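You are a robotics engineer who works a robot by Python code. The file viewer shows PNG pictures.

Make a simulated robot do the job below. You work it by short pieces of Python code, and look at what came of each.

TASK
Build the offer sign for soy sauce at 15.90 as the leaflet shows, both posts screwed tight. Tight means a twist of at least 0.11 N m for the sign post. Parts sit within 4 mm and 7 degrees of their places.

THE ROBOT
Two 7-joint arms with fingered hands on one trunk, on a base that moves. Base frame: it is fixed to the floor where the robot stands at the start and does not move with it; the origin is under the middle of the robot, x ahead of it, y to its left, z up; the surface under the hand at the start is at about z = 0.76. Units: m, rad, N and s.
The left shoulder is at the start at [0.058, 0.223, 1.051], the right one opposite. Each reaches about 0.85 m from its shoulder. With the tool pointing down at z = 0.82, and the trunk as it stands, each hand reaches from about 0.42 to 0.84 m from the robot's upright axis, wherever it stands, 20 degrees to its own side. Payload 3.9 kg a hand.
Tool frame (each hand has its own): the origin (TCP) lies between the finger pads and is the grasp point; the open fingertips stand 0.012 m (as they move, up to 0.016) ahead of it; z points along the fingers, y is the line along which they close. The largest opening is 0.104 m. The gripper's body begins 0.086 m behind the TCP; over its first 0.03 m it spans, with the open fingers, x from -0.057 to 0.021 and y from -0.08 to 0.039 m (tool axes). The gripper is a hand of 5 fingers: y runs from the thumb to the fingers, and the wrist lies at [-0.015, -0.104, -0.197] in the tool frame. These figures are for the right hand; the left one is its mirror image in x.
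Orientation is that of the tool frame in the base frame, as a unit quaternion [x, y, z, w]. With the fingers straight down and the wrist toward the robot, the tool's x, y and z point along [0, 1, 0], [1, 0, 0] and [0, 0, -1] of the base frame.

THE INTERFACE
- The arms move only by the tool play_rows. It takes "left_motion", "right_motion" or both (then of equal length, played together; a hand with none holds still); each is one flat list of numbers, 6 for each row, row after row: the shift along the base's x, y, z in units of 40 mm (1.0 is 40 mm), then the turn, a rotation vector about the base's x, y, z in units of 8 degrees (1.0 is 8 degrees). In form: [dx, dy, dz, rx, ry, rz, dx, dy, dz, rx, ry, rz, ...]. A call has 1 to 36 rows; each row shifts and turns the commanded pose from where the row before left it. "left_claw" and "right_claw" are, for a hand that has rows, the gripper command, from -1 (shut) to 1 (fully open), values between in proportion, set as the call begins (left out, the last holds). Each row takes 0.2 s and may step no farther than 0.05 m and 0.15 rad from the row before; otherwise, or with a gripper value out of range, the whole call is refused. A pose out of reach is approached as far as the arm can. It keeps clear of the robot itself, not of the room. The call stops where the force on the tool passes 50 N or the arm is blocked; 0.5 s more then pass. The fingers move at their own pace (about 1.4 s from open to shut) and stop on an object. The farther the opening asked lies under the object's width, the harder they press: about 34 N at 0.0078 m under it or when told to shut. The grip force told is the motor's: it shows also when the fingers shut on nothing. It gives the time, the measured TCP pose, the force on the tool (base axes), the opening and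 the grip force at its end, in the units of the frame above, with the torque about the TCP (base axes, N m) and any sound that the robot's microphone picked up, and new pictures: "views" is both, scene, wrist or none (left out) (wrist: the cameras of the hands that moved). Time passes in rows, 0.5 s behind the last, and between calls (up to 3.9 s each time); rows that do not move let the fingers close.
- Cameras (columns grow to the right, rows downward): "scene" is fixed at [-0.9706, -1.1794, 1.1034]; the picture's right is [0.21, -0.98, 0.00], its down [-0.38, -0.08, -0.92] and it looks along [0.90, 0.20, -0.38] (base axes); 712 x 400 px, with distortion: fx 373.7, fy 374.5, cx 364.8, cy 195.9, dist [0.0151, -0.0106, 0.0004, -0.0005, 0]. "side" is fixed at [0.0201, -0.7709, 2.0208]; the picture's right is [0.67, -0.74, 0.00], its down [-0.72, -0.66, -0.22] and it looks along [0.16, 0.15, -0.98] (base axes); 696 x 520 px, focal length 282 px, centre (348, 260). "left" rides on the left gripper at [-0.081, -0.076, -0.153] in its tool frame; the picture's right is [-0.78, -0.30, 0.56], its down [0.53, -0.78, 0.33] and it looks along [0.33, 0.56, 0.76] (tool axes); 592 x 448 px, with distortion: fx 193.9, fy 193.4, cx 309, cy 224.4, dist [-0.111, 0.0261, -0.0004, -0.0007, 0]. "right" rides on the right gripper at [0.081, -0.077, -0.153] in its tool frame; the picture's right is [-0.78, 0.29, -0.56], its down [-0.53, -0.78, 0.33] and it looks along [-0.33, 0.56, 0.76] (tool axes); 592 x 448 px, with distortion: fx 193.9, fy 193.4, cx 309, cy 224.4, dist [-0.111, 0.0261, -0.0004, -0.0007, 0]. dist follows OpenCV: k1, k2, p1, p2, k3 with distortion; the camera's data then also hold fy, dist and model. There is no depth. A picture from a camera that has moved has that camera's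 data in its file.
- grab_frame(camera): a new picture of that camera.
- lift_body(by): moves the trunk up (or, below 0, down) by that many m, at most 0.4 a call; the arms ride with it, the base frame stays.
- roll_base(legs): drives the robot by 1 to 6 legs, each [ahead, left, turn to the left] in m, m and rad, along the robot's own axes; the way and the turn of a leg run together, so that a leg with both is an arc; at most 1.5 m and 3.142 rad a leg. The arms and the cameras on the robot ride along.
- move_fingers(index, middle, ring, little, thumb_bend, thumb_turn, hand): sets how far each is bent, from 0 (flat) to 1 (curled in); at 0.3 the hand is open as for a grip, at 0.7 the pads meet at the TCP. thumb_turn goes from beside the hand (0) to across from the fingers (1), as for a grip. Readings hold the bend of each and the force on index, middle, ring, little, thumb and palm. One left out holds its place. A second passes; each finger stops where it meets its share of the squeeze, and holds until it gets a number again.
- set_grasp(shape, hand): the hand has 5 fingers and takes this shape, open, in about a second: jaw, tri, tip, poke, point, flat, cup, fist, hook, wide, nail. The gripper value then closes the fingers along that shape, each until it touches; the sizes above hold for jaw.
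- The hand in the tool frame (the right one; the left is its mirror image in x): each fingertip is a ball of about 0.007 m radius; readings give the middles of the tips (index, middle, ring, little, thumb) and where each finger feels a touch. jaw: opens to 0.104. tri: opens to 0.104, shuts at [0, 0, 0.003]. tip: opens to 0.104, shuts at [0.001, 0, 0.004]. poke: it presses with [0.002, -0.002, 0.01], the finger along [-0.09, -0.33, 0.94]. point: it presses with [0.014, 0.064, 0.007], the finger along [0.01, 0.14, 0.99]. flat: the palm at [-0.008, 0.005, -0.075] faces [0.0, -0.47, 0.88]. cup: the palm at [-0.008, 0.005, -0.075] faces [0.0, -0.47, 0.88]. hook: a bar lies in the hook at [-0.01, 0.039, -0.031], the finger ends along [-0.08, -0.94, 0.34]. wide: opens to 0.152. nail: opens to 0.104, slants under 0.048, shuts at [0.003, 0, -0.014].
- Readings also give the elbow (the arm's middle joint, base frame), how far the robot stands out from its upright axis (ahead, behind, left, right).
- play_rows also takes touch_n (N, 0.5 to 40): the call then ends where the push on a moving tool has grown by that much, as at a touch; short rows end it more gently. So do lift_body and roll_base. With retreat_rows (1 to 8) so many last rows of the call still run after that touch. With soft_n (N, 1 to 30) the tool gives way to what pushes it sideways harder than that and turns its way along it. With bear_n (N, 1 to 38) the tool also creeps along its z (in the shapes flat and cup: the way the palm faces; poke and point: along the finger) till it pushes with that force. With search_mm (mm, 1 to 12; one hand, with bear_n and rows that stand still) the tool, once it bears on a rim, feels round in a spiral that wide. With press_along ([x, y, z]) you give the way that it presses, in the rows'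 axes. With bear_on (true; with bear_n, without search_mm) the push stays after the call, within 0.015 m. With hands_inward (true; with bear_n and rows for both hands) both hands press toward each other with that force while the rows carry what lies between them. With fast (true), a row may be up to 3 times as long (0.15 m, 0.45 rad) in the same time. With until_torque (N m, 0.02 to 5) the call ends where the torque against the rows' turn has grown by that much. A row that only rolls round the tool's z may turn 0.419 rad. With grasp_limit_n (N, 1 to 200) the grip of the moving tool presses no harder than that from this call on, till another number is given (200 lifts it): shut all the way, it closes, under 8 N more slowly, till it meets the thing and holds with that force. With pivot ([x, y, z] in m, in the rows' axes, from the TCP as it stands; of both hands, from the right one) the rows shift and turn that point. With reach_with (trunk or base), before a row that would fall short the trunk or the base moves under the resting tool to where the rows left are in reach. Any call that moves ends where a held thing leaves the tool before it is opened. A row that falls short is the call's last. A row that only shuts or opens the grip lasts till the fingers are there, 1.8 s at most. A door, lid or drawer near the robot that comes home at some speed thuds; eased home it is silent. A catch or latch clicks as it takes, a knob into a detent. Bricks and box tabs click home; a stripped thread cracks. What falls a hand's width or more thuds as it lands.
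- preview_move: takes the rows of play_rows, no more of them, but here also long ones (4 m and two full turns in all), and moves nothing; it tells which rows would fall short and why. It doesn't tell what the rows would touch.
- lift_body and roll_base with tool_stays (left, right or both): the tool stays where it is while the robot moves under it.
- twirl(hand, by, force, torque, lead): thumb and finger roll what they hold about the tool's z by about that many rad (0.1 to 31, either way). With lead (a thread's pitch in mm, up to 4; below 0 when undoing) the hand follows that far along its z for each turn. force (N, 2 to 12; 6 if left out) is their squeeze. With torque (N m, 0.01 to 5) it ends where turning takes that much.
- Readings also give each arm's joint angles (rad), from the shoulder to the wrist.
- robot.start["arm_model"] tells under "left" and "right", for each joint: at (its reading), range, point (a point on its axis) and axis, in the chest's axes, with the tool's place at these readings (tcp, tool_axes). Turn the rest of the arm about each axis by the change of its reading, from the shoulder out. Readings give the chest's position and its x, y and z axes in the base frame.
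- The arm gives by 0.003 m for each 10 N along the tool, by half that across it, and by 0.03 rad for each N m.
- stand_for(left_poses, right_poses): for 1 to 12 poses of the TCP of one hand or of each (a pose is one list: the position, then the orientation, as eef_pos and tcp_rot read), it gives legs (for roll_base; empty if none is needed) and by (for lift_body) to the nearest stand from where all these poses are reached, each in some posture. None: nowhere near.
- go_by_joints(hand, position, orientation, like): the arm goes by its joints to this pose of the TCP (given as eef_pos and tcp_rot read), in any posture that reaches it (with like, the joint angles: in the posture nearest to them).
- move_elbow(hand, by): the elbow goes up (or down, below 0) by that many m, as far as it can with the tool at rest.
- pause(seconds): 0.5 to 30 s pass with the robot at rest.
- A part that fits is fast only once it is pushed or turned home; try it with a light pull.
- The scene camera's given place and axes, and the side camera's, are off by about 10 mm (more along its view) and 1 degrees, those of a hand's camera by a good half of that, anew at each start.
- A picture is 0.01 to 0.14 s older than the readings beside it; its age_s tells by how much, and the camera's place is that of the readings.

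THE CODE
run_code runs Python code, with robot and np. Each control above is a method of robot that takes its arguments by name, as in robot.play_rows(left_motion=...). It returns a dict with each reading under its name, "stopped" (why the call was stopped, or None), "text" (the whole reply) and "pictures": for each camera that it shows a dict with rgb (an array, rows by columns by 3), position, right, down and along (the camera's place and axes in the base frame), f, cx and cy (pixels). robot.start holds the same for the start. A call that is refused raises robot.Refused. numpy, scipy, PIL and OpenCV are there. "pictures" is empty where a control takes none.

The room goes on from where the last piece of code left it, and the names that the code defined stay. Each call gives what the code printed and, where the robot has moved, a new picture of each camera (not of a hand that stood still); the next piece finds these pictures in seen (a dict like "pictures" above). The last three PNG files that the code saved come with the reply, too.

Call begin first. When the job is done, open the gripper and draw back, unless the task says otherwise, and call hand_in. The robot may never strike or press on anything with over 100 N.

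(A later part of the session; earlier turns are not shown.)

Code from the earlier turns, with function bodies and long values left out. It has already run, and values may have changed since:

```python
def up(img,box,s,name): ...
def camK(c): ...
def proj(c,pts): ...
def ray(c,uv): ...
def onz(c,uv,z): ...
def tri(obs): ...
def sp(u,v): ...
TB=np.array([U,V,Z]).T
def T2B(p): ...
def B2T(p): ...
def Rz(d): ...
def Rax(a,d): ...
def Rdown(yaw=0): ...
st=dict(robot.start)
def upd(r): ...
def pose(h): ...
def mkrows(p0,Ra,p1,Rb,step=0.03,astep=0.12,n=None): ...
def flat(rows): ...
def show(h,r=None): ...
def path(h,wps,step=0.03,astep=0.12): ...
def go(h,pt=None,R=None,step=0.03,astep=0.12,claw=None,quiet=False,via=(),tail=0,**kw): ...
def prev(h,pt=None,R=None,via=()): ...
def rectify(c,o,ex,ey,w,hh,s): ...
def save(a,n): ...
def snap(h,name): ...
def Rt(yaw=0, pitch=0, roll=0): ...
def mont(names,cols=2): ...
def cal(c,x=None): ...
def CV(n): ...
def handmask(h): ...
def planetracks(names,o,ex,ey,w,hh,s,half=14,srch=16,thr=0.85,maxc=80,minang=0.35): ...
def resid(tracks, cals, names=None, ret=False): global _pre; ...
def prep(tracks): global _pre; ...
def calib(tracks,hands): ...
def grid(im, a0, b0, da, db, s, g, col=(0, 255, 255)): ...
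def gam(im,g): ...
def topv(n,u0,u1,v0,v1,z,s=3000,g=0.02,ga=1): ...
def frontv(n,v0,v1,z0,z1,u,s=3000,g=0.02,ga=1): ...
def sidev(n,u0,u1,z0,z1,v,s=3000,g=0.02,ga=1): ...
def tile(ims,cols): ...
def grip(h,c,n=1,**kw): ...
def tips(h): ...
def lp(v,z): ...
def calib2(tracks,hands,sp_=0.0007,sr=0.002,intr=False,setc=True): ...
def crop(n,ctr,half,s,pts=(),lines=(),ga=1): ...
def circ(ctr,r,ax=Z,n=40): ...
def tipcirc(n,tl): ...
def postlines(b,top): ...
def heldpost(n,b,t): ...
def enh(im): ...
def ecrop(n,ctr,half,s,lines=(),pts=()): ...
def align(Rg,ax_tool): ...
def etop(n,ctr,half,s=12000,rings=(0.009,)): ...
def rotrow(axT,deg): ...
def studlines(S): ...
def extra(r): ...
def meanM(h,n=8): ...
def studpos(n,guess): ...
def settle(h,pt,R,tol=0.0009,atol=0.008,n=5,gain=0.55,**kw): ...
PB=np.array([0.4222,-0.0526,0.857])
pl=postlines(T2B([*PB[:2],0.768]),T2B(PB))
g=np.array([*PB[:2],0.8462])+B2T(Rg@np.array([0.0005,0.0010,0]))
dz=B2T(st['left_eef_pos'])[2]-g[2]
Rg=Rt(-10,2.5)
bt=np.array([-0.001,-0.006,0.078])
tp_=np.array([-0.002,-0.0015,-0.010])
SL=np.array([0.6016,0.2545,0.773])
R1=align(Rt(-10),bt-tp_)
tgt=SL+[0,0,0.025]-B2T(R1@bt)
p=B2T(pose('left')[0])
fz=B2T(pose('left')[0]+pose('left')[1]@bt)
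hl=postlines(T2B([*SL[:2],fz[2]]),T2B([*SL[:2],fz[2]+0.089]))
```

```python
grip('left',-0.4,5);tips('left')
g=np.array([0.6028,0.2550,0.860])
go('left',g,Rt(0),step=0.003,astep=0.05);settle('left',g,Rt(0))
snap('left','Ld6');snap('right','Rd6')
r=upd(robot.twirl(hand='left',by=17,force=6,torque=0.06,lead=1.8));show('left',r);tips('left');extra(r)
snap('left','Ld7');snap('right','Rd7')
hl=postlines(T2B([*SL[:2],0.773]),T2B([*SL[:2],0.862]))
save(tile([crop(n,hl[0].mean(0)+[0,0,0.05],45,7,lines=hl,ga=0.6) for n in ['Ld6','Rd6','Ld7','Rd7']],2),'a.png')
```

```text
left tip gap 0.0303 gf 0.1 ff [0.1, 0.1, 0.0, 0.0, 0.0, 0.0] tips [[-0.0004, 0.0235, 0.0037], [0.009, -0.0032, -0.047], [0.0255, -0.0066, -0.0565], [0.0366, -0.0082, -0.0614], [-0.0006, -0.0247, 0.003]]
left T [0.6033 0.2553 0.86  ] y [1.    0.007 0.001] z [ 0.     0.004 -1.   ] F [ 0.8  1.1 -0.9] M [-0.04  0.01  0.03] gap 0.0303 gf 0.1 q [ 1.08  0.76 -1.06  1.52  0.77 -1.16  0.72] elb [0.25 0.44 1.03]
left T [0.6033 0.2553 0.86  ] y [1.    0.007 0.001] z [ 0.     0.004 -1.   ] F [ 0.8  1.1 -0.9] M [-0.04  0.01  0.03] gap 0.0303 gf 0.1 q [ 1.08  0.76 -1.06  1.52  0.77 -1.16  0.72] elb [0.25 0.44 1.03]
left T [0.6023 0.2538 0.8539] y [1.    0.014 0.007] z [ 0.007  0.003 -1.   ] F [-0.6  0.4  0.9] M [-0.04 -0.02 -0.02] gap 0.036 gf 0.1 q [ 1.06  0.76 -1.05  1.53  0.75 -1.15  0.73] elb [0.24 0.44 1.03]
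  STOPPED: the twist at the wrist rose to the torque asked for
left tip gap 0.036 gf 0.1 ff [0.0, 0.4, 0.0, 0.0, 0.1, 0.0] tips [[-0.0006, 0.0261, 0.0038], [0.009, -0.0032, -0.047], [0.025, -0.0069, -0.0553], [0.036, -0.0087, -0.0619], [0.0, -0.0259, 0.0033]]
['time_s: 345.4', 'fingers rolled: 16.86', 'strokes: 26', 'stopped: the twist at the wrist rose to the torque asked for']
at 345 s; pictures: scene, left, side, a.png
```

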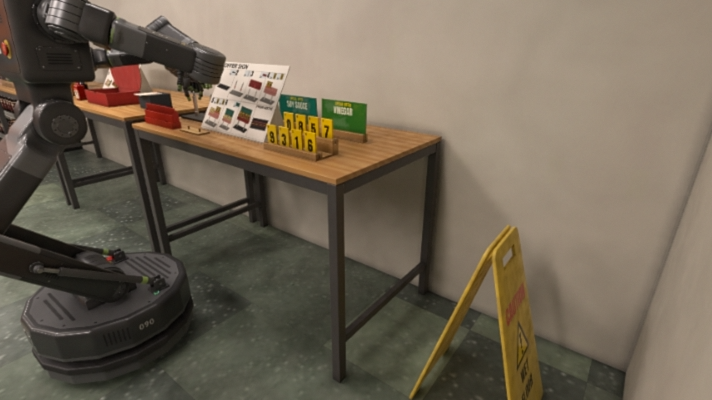

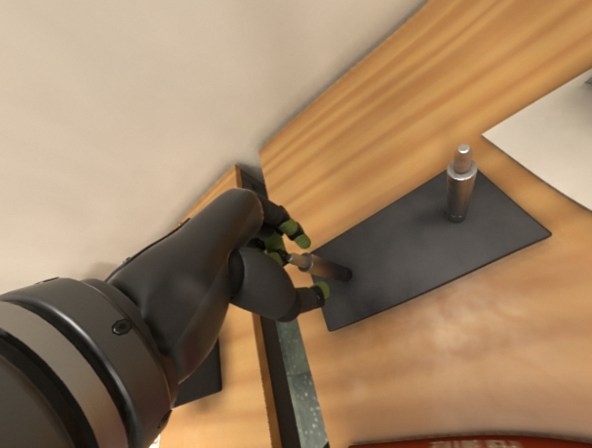

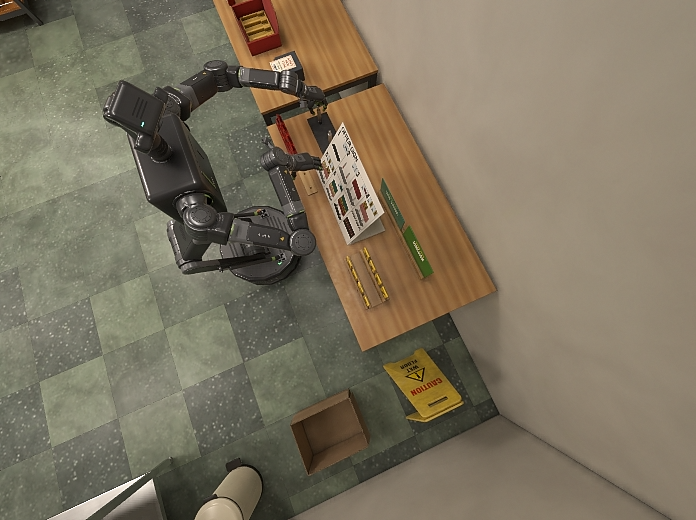

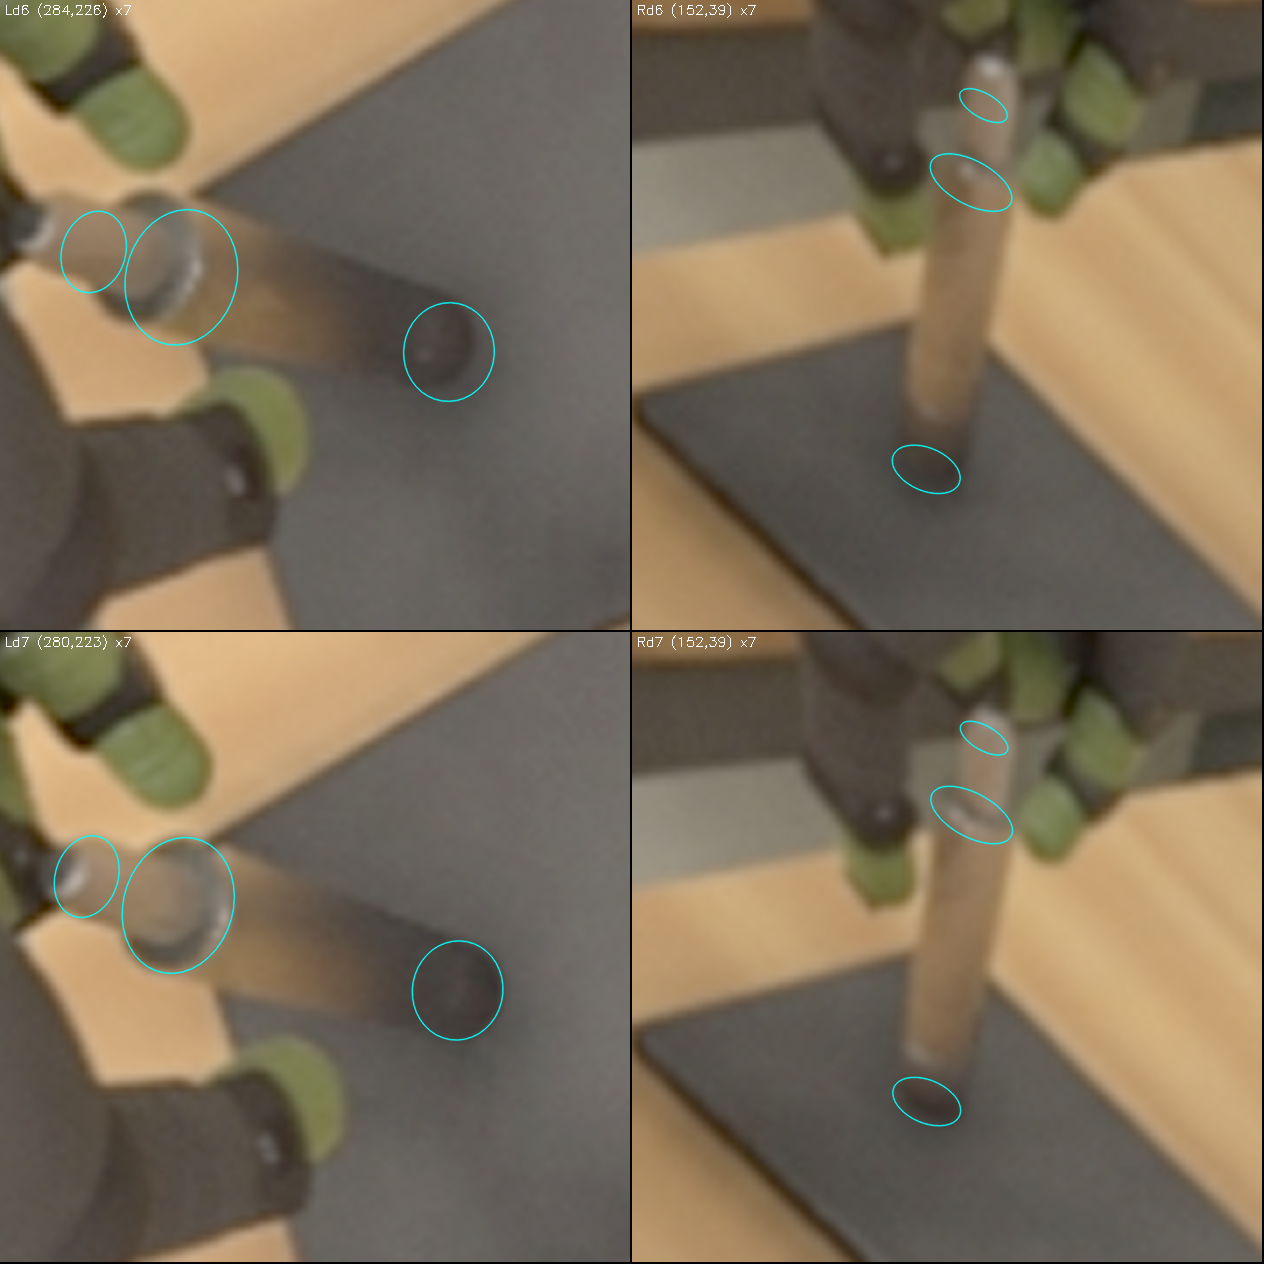

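```python
grip('left',-0.5,4)
g=np.array([0.6034,0.2552,0.854])
go('left',g,Rt(5),step=0.003,astep=0.05);settle('left',g,Rt(5))
print('free',meanM('left',6))
r=grip('left',-1,10,grasp_limit_n=25);tips('left');print(st['left_touch'])
print('gripped',meanM('left',5))
for i in range(10):
    r=upd(robot.play_rows(left_motion=[0,0,0,0,0,-2/8]*2,until_torque=0.14))
    F,M,sd=meanM('left',5);print(i,r['stopped'],F.round(2),M.round(3),st['left_finger_force'],st['left_touch'][0],st['left_touch'][4])
    if r['stopped'] or abs(M[2])>0.155: break
extra(r);show('left')
snap('left','Ld10');snap('right','Rd10')
save(tile([topv(n,0.53,0.67,0.05,0.32,0.773,2500,ga=0.7) for n in ['Ld10','Rd10']],2),'a.png')
```

```text
left T [0.6029 0.2563 0.8543] y [ 0.996  0.091 -0.002] z [-0.002 -0.003 -1.   ] F [-0.6 -0.5 -0.8] M [-0.01  0.01  0.03] gap 0.027 gf 0.1 q [ 1.06  0.74 -1.04  1.52  0.71 -1.2   0.81] elb [0.25 0.44 1.03]
left T [0.6035 0.255  0.8548] y [0.996 0.091 0.003] z [ 0.003 -0.002 -1.   ] F [ 0.4 -0.2 -0.3] M [ 0.04  0.02 -0.03] gap 0.027 gf 0.1 q [ 1.06  0.74 -1.04  1.52  0.7  -1.2   0.82] elb [0.25 0.43 1.03]
free (array([-0.1218,  0.1207,  0.19  ]), array([ 0.0055, -0.0122, -0.0133]), array([0.0231, 0.0094, 0.0189]))
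left tip gap 0.0108 gf 24.7 ff [21.3, 0.0, 0.0, 0.1, 22.1, 0.0] tips [[-0.0013, 0.011, 0.0044], [0.0087, -0.002, -0.0583], [0.0243, -0.0043, -0.066], [0.0372, -0.0048, -0.0701], [0.0007, -0.0152, 0.0033]]
[[-0.0014, 0.0071, 0.0039], None, None, None, [-0.0012, -0.0102, 0.0025]]
gripped (array([-0.994 ,  2.0069, -0.034 ]), array([-0.0006, -0.0134,  0.006 ]), array([0.0206, 0.0319, 0.0102]))
0 None [-1.96  0.79  0.02] [ 0.005 -0.04   0.066] 24.9 [-0.0011, 0.0067, 0.004] [-0.0009, -0.0102, 0.0024]
1 None [-1.27  0.81  0.03] [ 0.012 -0.021  0.064] 25.5 [-0.0007, 0.0069, 0.004] [-0.0004, -0.0094, 0.0019]
2 None [-0.89  2.31  0.07] [ 0.003 -0.045  0.126] 25.3 [-0.0007, 0.007, 0.0045] [-0.0005, -0.01, 0.0016]
3 None [-0.96 -0.38  0.17] [ 0.017 -0.008  0.154] 24.9 [-0.0015, 0.0066, 0.0038] [-0.0017, -0.0099, 0.0027]
4 None [-0.97 -0.64  0.07] [-0.002 -0.04   0.192] 25.2 [-0.0011, 0.0067, 0.0038] [-0.0003, -0.01, 0.0014]
['time_s: 372.1', "left joints allow a turn about the tool's z of: [1.396, -2.269]"]
left T [0.6041 0.2553 0.8533] y [ 0.968 -0.252  0.   ] z [ 0.  0. -1.] F [-1.6 -0.8 -0.2] M [-0.02 -0.04  0.21] gap 0.0108 gf 25.2 q [ 1.07  0.78 -1.04  1.46  0.96 -1.03  0.36] elb [0.24 0.44 1.04]
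at 375 s; pictures: scene, left, side, a.png
```

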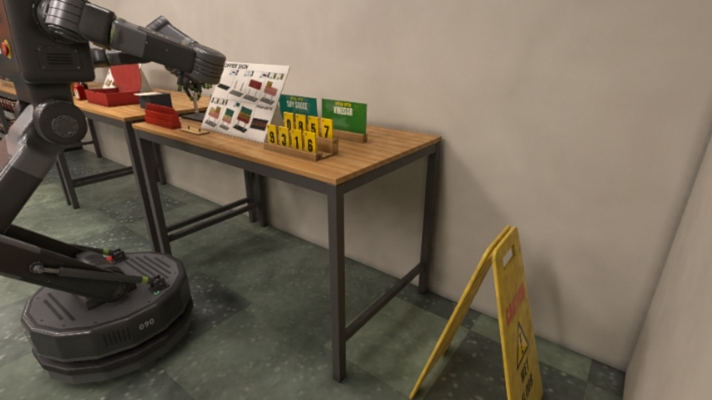

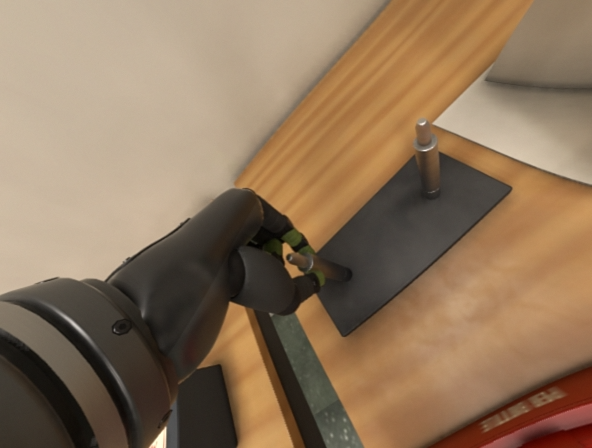

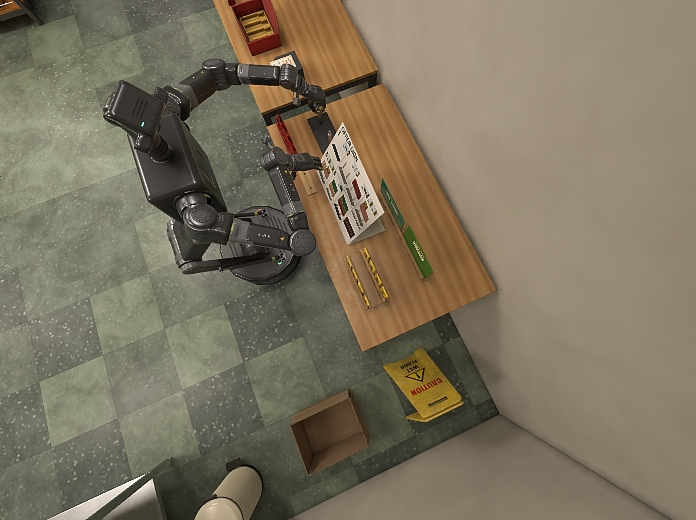

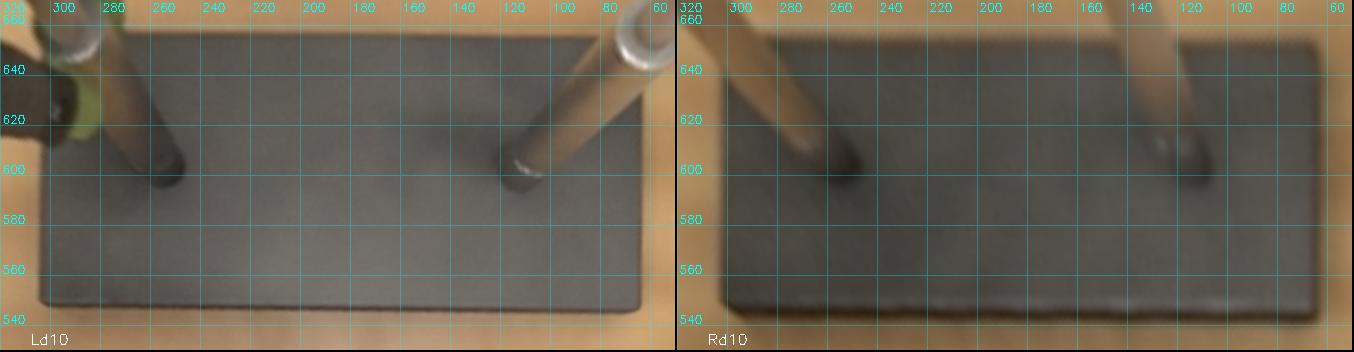

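```python
grip('left',-0.5,4);tips('left')
p=B2T(pose('left')[0])
go('left',p+[0,0,0.015],None,step=0.006)
go('left',p+[0,0,0.08],None,claw=-0.15)
snap('left','Le0')
go('right',[0.41,-0.25,0.96],Rt(10))
plan=[('Le1',[0.55,0.27,0.93],Rt(20,-15)),('Le2',[0.50,0.28,0.90],Rt(0,-10)),('Le3',[0.43,0.29,0.90],Rt(0,10)),('Le4',[0.44,0.16,0.92],Rt(10,0,15))]
for n,p,R in plan:
    r=go('left',p,R)
    if r['stopped']: break
    snap('left',n)
save(mont(['Le1','Le2','Le3','Le4']),'a.png')
```

```text
left tip gap 0.0272 gf 0.1 ff [0.0, 0.0, 0.0, 0.0, 0.0, 0.0] tips [[-0.0001, 0.0198, 0.0037], [0.009, -0.0043, -0.0474], [0.0252, -0.0067, -0.0554], [0.0357, -0.0079, -0.0618], [0.0, -0.0218, 0.0034]]
left T [0.6034 0.256  0.8678] y [ 0.966 -0.257  0.   ] z [ 0.  0. -1.] F [-0.2 -0.3 -0.1] M [ 0.01  0.   -0.01] gap 0.0272 gf 0.1 q [ 1.09  0.79 -1.03  1.48  0.98 -1.06  0.35] elb [0.24 0.44 1.04]
left T [0.6042 0.2557 0.9335] y [ 0.966 -0.257  0.   ] z [ 0.  0. -1.] F [ 0.9 -0.1  0.2] M [-0.01 -0.02  0.03] gap 0.0441 gf 0.1 q [ 1.21  0.8  -1.01  1.51  1.05 -1.18  0.35] elb [0.25 0.45 1.07]
right T [ 0.4111 -0.2502  0.9589] y [0.985 0.171 0.001] z [ 0.     0.004 -1.   ] F [ 0.2 -0.6 -0.5] M [-0.02  0.01 -0.02] gap 0.1037 gf 0.0 q [ 1.02  1.22 -0.9   2.31  1.01 -1.34  0.85] elb [ 0.14 -0.53  1.1 ]
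left T [0.549  0.2709 0.9302] y [ 0.908  0.329 -0.26 ] z [-0.245 -0.086 -0.966] F [-0.4 -0.8  0.2] M [-0.03 -0.01 -0.01] gap 0.0441 gf 0.1 q [ 1.23  0.78 -1.02  1.58  0.96 -1.63  0.98] elb [0.26 0.44 1.07]
left T [0.4993 0.2786 0.8992] y [ 0.984  0.003 -0.18 ] z [-0.18   0.    -0.984] F [0.5 0.  0.1] M [-0.03 -0.03  0.01] gap 0.0441 gf 0.1 q [ 1.1   0.99 -1.03  1.84  1.   -1.39  0.76] elb [0.2  0.49 1.07]
left T [0.4313 0.2908 0.9   ] y [ 0.984 -0.006  0.177] z [ 0.177 -0.006 -0.984] F [0.6 0.5 0. ] M [-0.01 -0.01  0.03] gap 0.0441 gf 0.0 q [ 0.82  1.34 -1.01  2.31  0.56 -1.07  1.14] elb [0.1  0.54 1.1 ]
left T [0.4407 0.16   0.9217] y [0.985 0.173 0.006] z [-0.04   0.263 -0.964] F [0.1 0.  0.4] M [ 0.02 -0.01 -0.02] gap 0.0441 gf 0.0 q [ 1.17  0.6  -1.21  2.13  0.57 -2.01  1.25] elb [0.29 0.39 1.04]
at 387 s; pictures: scene, right, left, side, a.png
```

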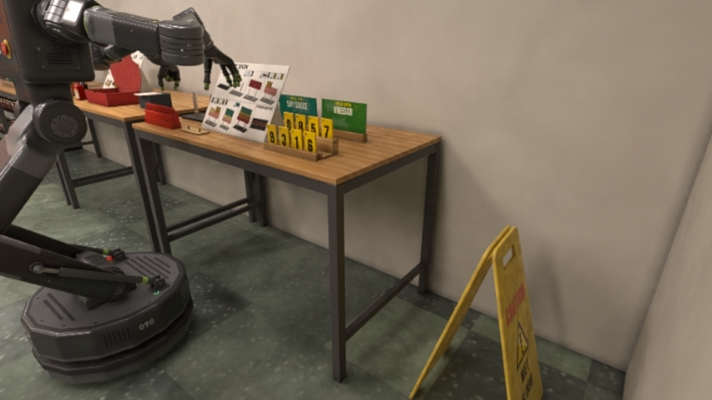

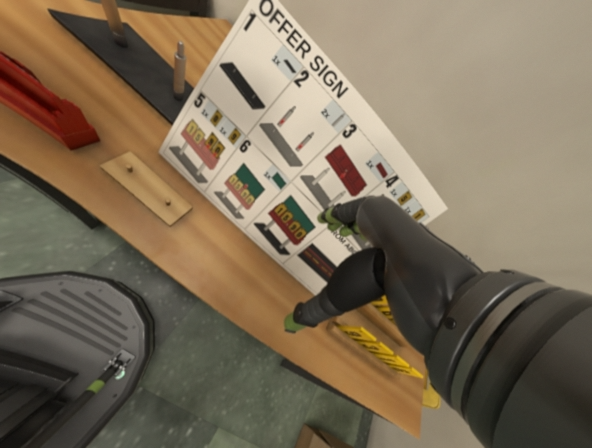

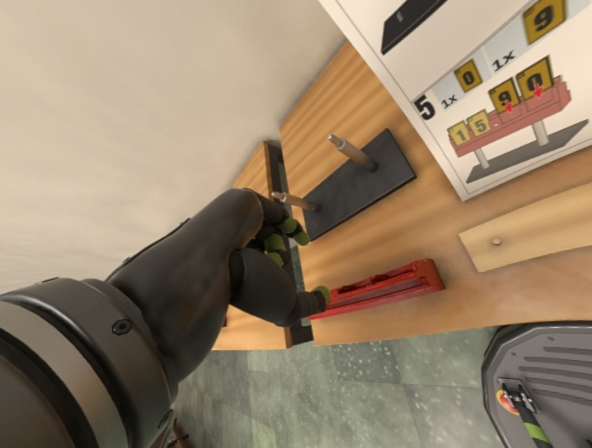

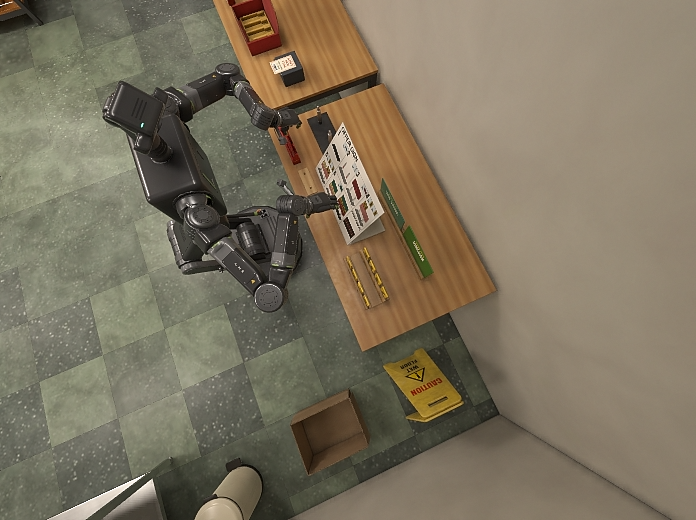

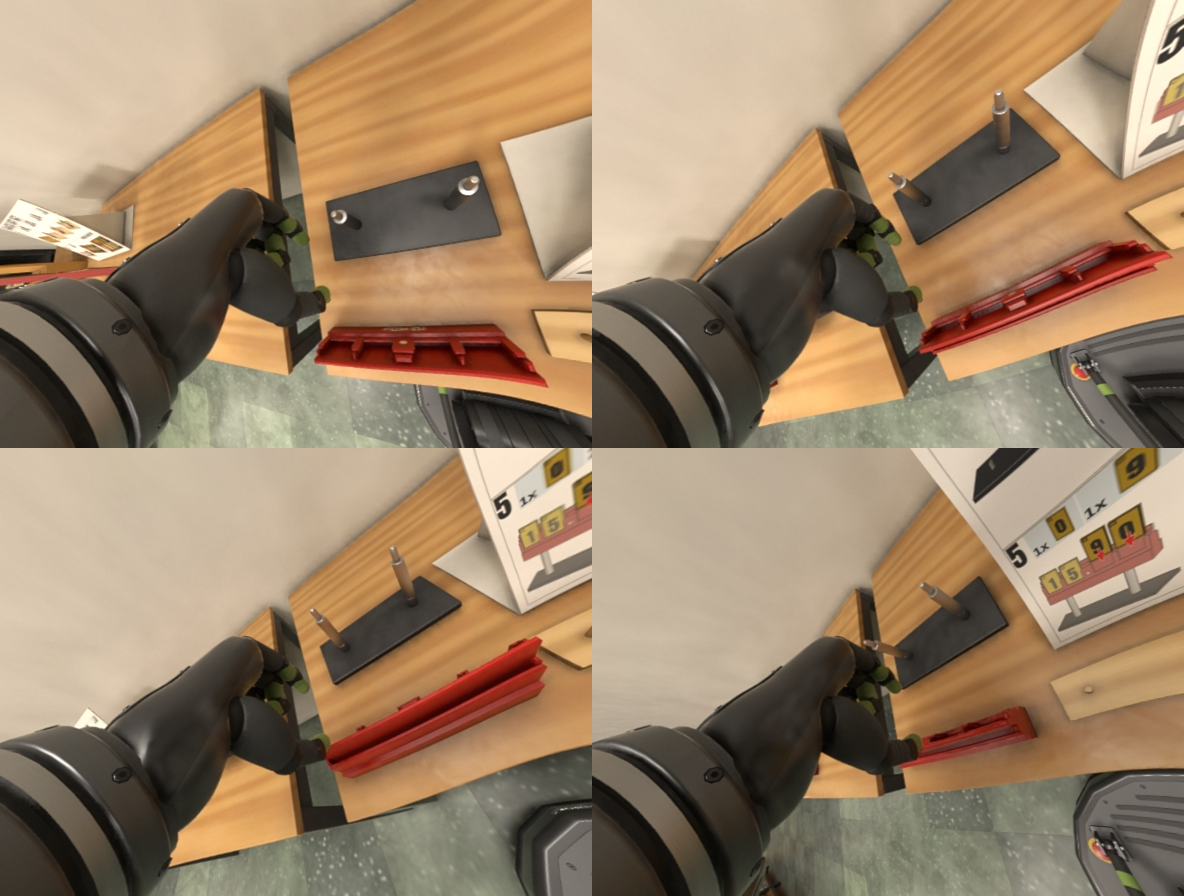

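```python
save(tile([sidev(n,0.37,0.46,0.75,0.86,0.078,4800,0.01,0.6) for n in ['Rd2','Rb2','R3','R4','La1','Lc1']],3),'a.png')
save(tile([topv(n,0.375,0.455,0.065,0.335,0.835,4800,0.01,0.6) for n in ['L2','Le2','L5']],1),'b.png')
save(tile([frontv(n,0.065,0.335,0.755,0.85,u,4800,0.01,0.6) for n,u in [('Le1',0.428),('L7',0.428),('Le3',0.412)]],1),'c.png')
```

```text
at 387 s; pictures: a.png, b.png, c.png
```

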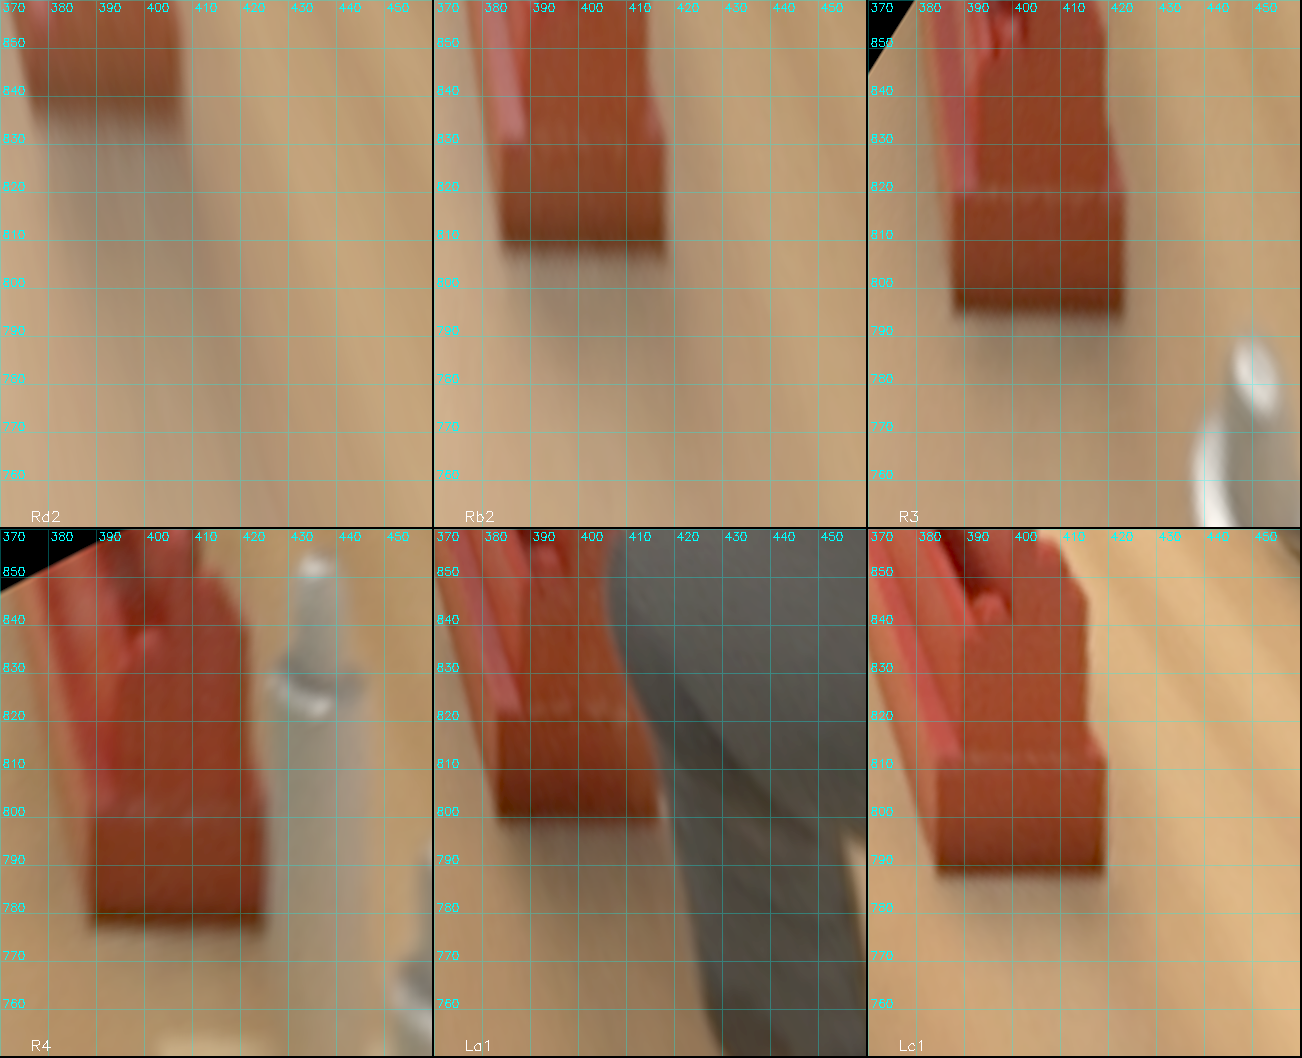

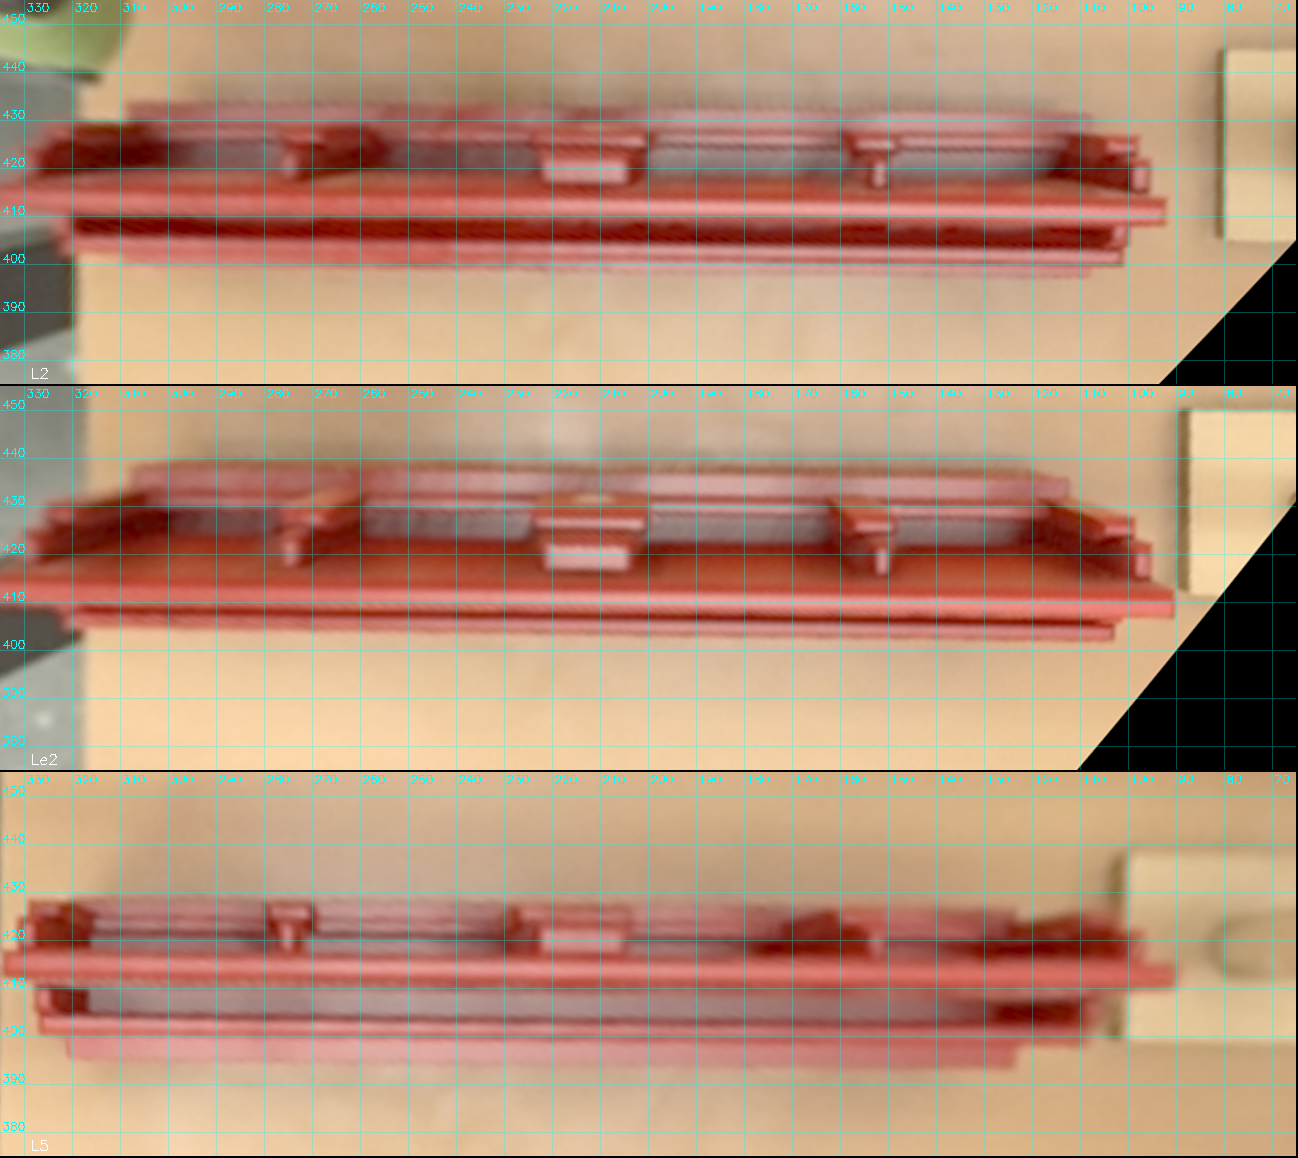

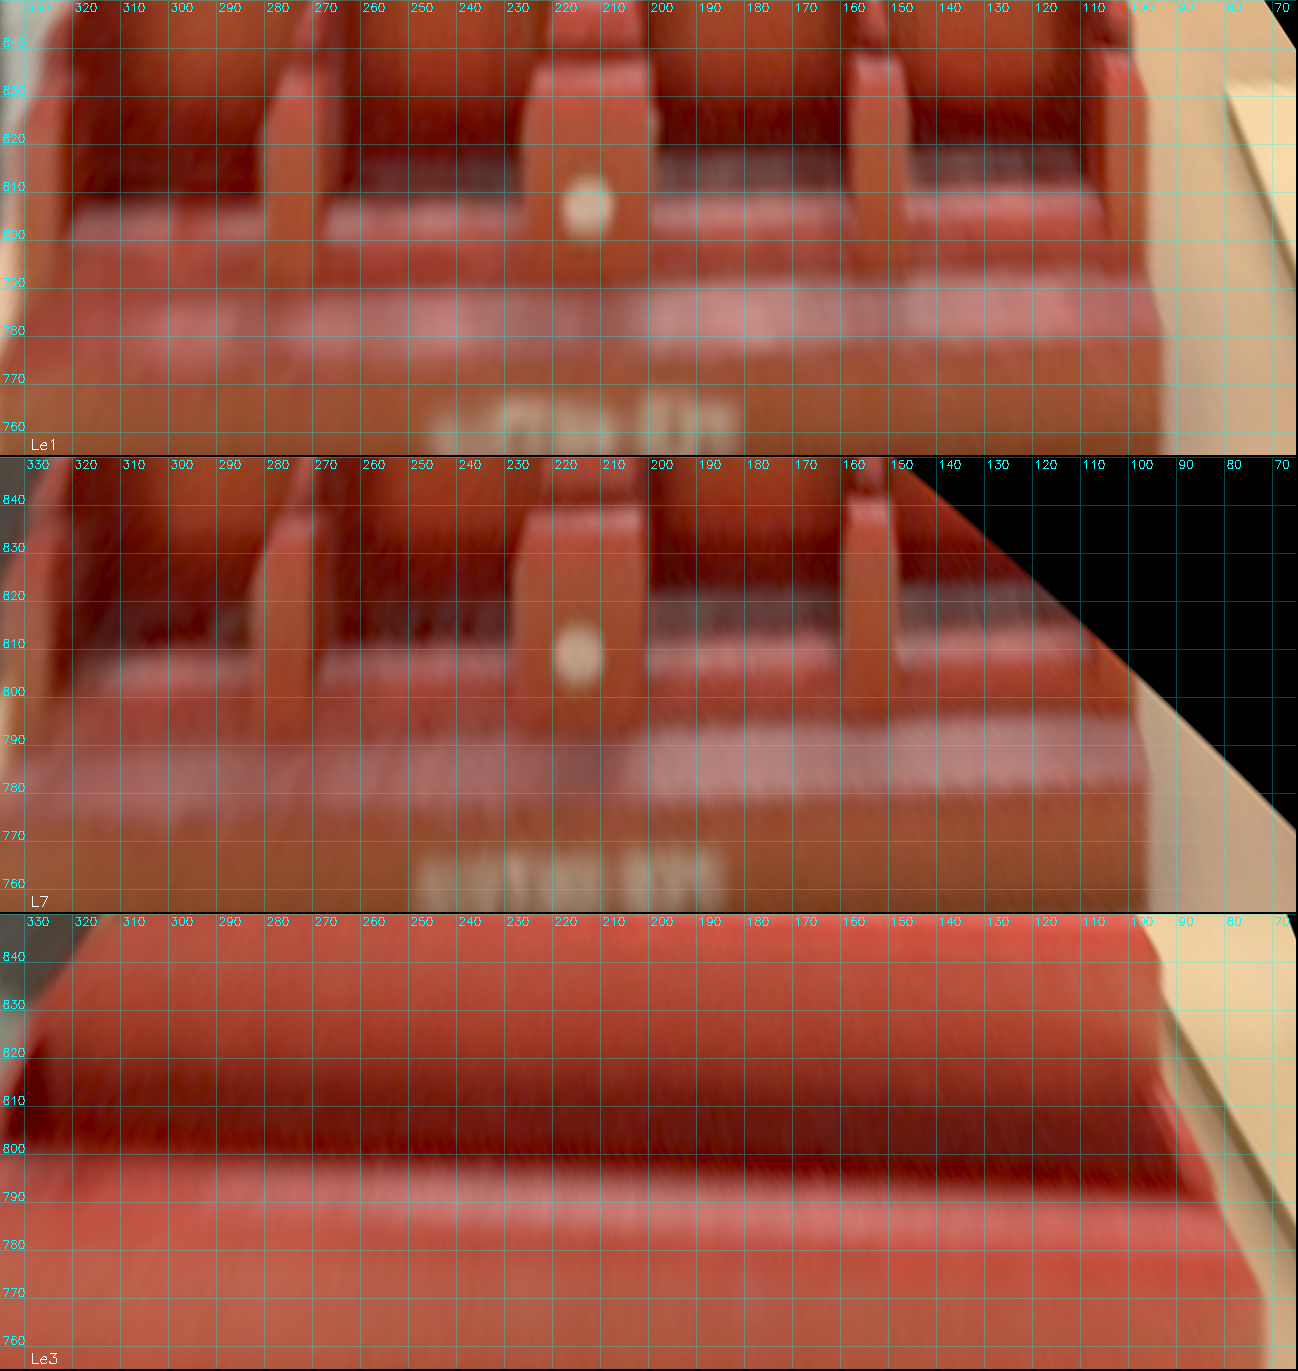

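```python
save(tile([sidev(n,0.385,0.445,0.755,0.865,0.0965,5600,0.005,0.6) for n in ['Rd2','Rb2','R3','R4','La1','Lc1','Le4','L3']],4),'a.png')
```

```text
at 387 s; pictures: a.png
```

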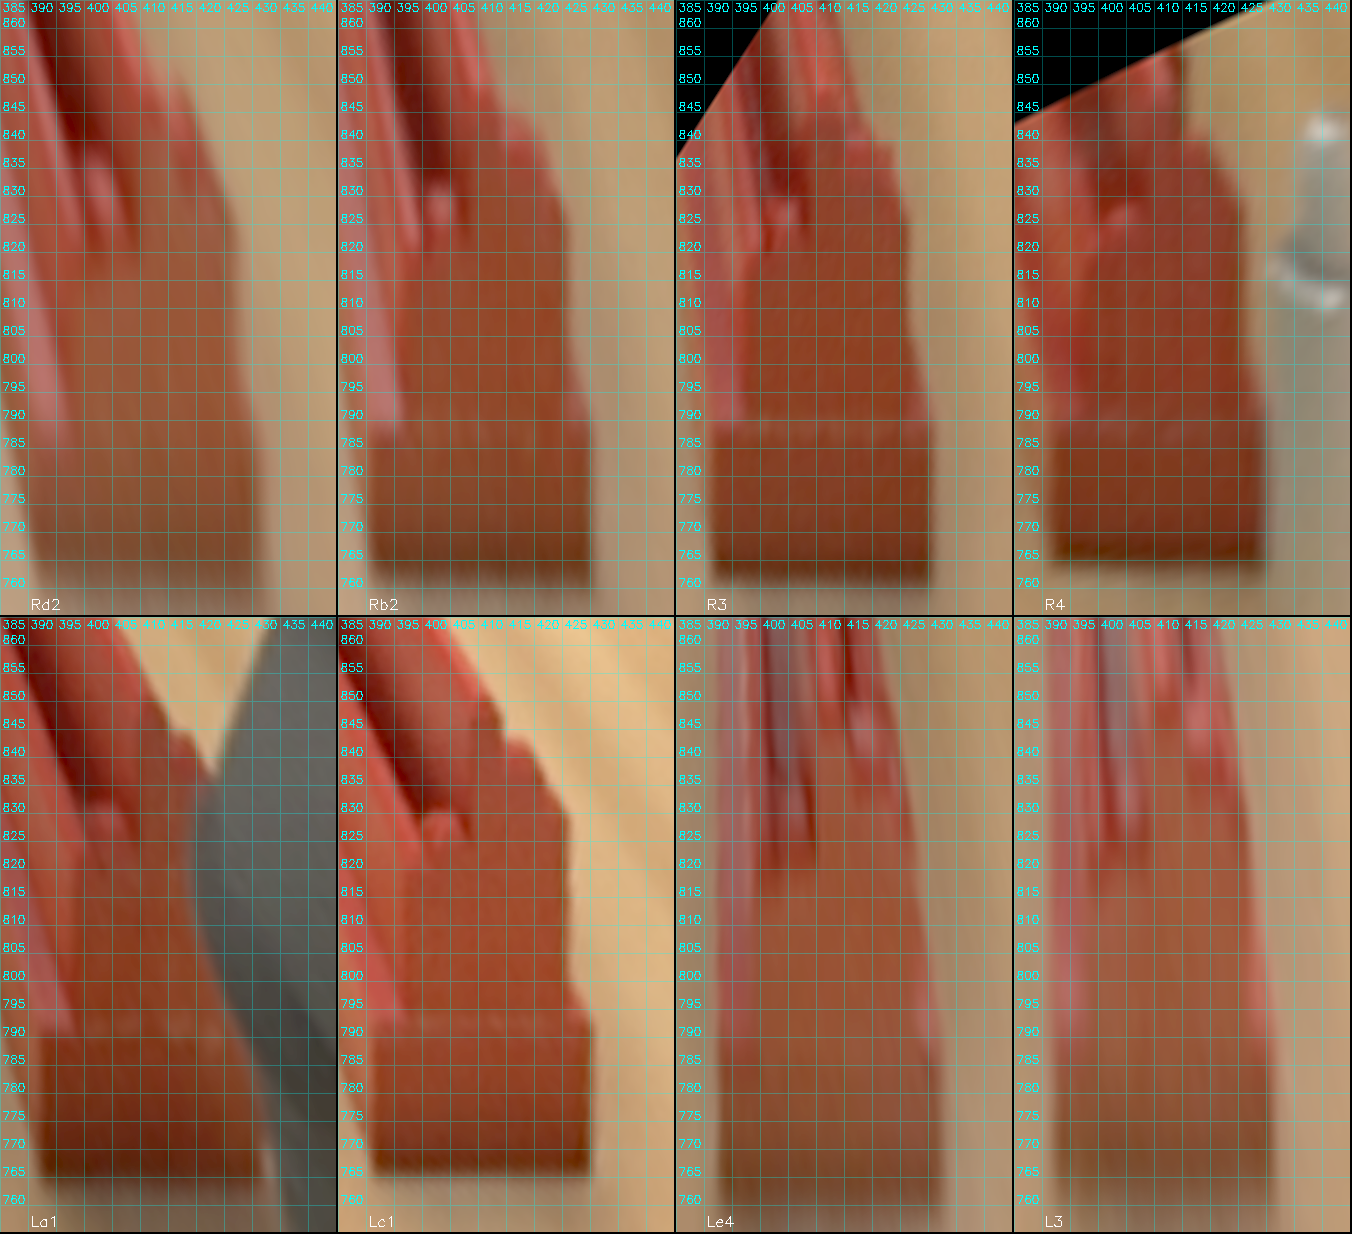

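```python
go('left',[0.412,0.2135,0.92],Rt(0))
r=upd(robot.set_grasp(shape='tri',hand='left'));tips('left')
for c in [0.2,-0.4]:
    grip('left',c,4);tips('left')
grip('left',0.15,4)
H0=np.array([0.412,0.2135])
prev('left',[*H0,0.815],Rt(-179),via=[([*H0,0.815],Rt(0)),([*H0,0.85],Rt(0)),([*H0,0.85],Rt(-90)),([*H0,0.85],Rt(-179))])
prev('left',[*H0,0.815],Rt(179),via=[([*H0,0.815],Rt(0)),([*H0,0.85],Rt(0)),([*H0,0.85],Rt(90)),([*H0,0.85],Rt(179))])
```

```text
left T [0.4137 0.2121 0.92  ] y [ 1.    -0.002 -0.003] z [-0.003 -0.005 -1.   ] F [-0.3 -0.3  0.1] M [-0.01 -0.02 -0.01] gap 0.0442 gf 0.0 q [ 1.02  1.05 -1.04  2.33  0.76 -1.49  1.15] elb [0.18 0.5  1.07]
left tri gap 0.0922 gf 0.0 ff [0.0, 0.0, 0.0, 0.0, 0.0, 0.0] tips [[-0.008, 0.0582, 0.0028], [0.0099, 0.0543, 0.0044], [0.0252, -0.0067, -0.0554], [0.0363, -0.0086, -0.061], [-0.001, -0.0588, 0.002]]
left tri gap 0.0626 gf 0.0 ff [0.1, 0.0, 0.1, 0.0, 0.1, 0.0] tips [[-0.0091, 0.0382, 0.0043], [0.0094, 0.0396, 0.0038], [0.0252, -0.0067, -0.0554], [0.0364, -0.0091, -0.0624], [0.0003, -0.0395, 0.0033]]
left tri gap 0.0317 gf 0.1 ff [0.0, 0.0, 0.1, 0.0, 0.0, 0.1] tips [[-0.0095, 0.024, 0.0033], [0.0089, 0.0216, 0.0042], [0.0246, -0.006, -0.055], [0.0364, -0.0091, -0.0624], [0.0002, -0.0238, 0.0034]]
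every row is in reach
left fingertips at the last pose, as now bent (base frame): [[0.431, 0.051, 0.81], [0.424, 0.035, 0.81], [0.458, 0.002, 0.869], [0.455, -0.008, 0.876], [0.496, 0.013, 0.811]]
left hand would fall short: row 7, 8, 9, 10, 11 (row 7: joint 6, 7 at its end (1 is at the shoulder); short by 0.002 m and 0.192 rad; another posture of the arm reaches the last pose; with reach_with the robot looks for a place from which the rows are in reach)
left fingertips at the last pose, as now bent (base frame): [[0.432, 0.052, 0.81], [0.424, 0.036, 0.81], [0.457, 0.003, 0.869], [0.454, -0.008, 0.876], [0.496, 0.012, 0.811]]
at 394 s; pictures: scene, left, side
```

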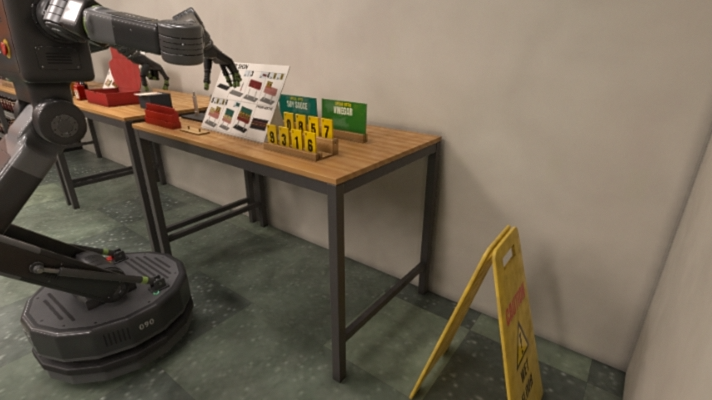

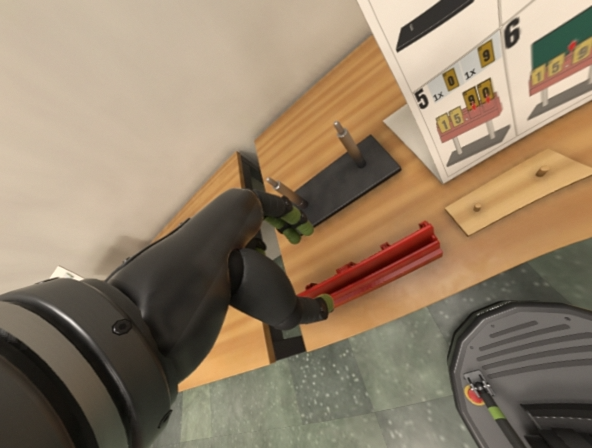

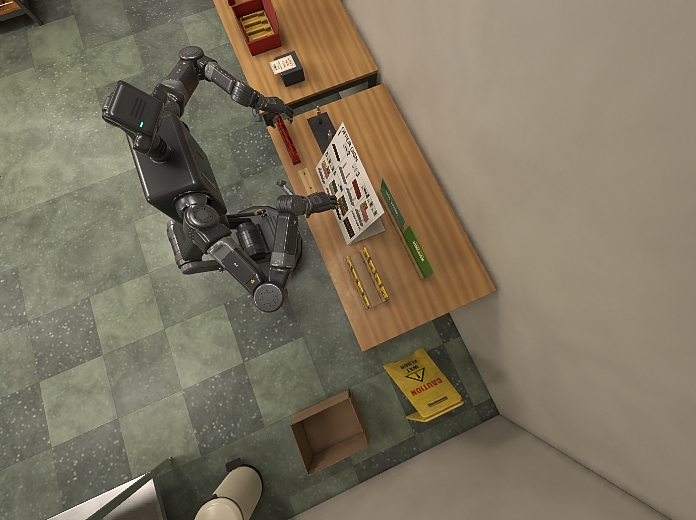

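```python
Y0=-0.6
Rg=Rt(Y0,1)
g=np.array([0.4135,0.2135,0.815])
go('left',g+[0,0,0.055],Rg);settle('left',g+[0,0,0.055],Rg)
snap('left','Lf0')
r=go('left',g,Rg,step=0.008,touch_n=4);settle('left',g,Rg)
snap('left','Lf1')
r=grip('left',-1,10,grasp_limit_n=20);show('left',r);tips('left');print(st['left_touch'],B2T(st['left_mean force']))
snap('left','Lf2');snap('right','Rf2')
def holderlines(o,R):
    # holder frame: x toward its back, y to the left seen from the front, z up; origin bottom centre
    L=0.117;out=[]
    def P_(a): return o+np.array(a)@R.T
    for z in (0,0.027): out.append(P_([[-.02,-L,z],[.02,-L,z],[.02,L,z],[-.02,L,z],[-.02,-L,z]]))
    for x in(-.02,.02):
        for y in(-L,L): out.append(P_([[x,y,0],[x,y,0.027]]))
    out.append(P_([[-.0008,-L,.083],[-.0008,L,.083]]))
    for y in(-L,L): out.append(P_([[.002,y,.083],[.002,y,.06],[.012,y,.058],[.014,y,.027]]));out.append(P_([[-.0155,y,.027],[-.0155,y,.066],[-.009,y,.076],[-.0035,y,.076],[-.0035,y,.083]]))
    return out
Ho=T2B([0.412,0.2135,0.764]);HR=TB@Rz(Y0+180)
save(tile([crop(n,Ho+[0,0,0.05],150,2,lines=holderlines(Ho,HR),ga=0.7) for n in ['Lf0','Lf1','Lf2','Rf2']],2),'a.png')
```

```text
left T [0.4103 0.2152 0.8676] y [ 1.    -0.014  0.014] z [ 0.014 -0.004 -1.   ] F [-0.2 -1.1 -0.4] M [-0.04 -0.02  0.  ] gap 0.0579 gf 0.0 q [ 0.92  1.07 -1.14  2.3   0.6  -1.36  1.18] elb [0.16 0.5  1.05]
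left T [0.4133 0.213  0.8695] y [ 1.    -0.014  0.019] z [ 0.019 -0.    -1.   ] F [ 0.3 -0.4  0.6] M [ 0.02 -0.02  0.  ] gap 0.0579 gf 0.1 q [ 0.92  1.06 -1.14  2.3   0.59 -1.37  1.19] elb [0.16 0.5  1.05]
left T [0.413  0.2154 0.8175] y [ 1.    -0.005  0.019] z [ 0.019 -0.    -1.   ] F [ 0.2 -0.4  0.5] M [ 0.04  0.01 -0.01] gap 0.0579 gf 0.1 q [ 0.81  1.04 -1.18  2.23  0.44 -1.28  1.22] elb [0.16 0.5  1.03]
left T [0.4138 0.2139 0.8171] y [ 1.    -0.012  0.019] z [ 0.019 -0.    -1.   ] F [0.6 1.8 5.1] M [ 0.1   0.02 -0.03] gap 0.0593 gf 0.0 q [ 0.81  1.03 -1.18  2.22  0.44 -1.27  1.21] elb [0.16 0.5  1.03]
left T [0.4126 0.2107 0.8146] y [ 1.    -0.015  0.016] z [ 0.016 -0.005 -1.   ] F [1.5 0.7 3.4] M [-0.03 -0.    0.01] gap 0.0224 gf 19.9 q [ 0.81  1.03 -1.18  2.22  0.44 -1.27  1.22] elb [0.16 0.49 1.03]
left tri gap 0.0224 gf 19.9 ff [10.6, 9.8, 0.0, 0.0, 18.7, 0.1] tips [[-0.008, 0.0178, 0.0036], [0.0086, 0.0186, 0.0043], [0.0246, -0.0054, -0.0657], [0.0368, -0.0061, -0.0712], [-0.0005, -0.0212, 0.0033]]
[[-0.0077, 0.0131, 0.0047], [0.0087, 0.0128, 0.0034], None, None, [0.0, -0.0156, 0.0025]] [1.2334 1.0367 4.63  ]
at 405 s; pictures: scene, left, side, a.png
```

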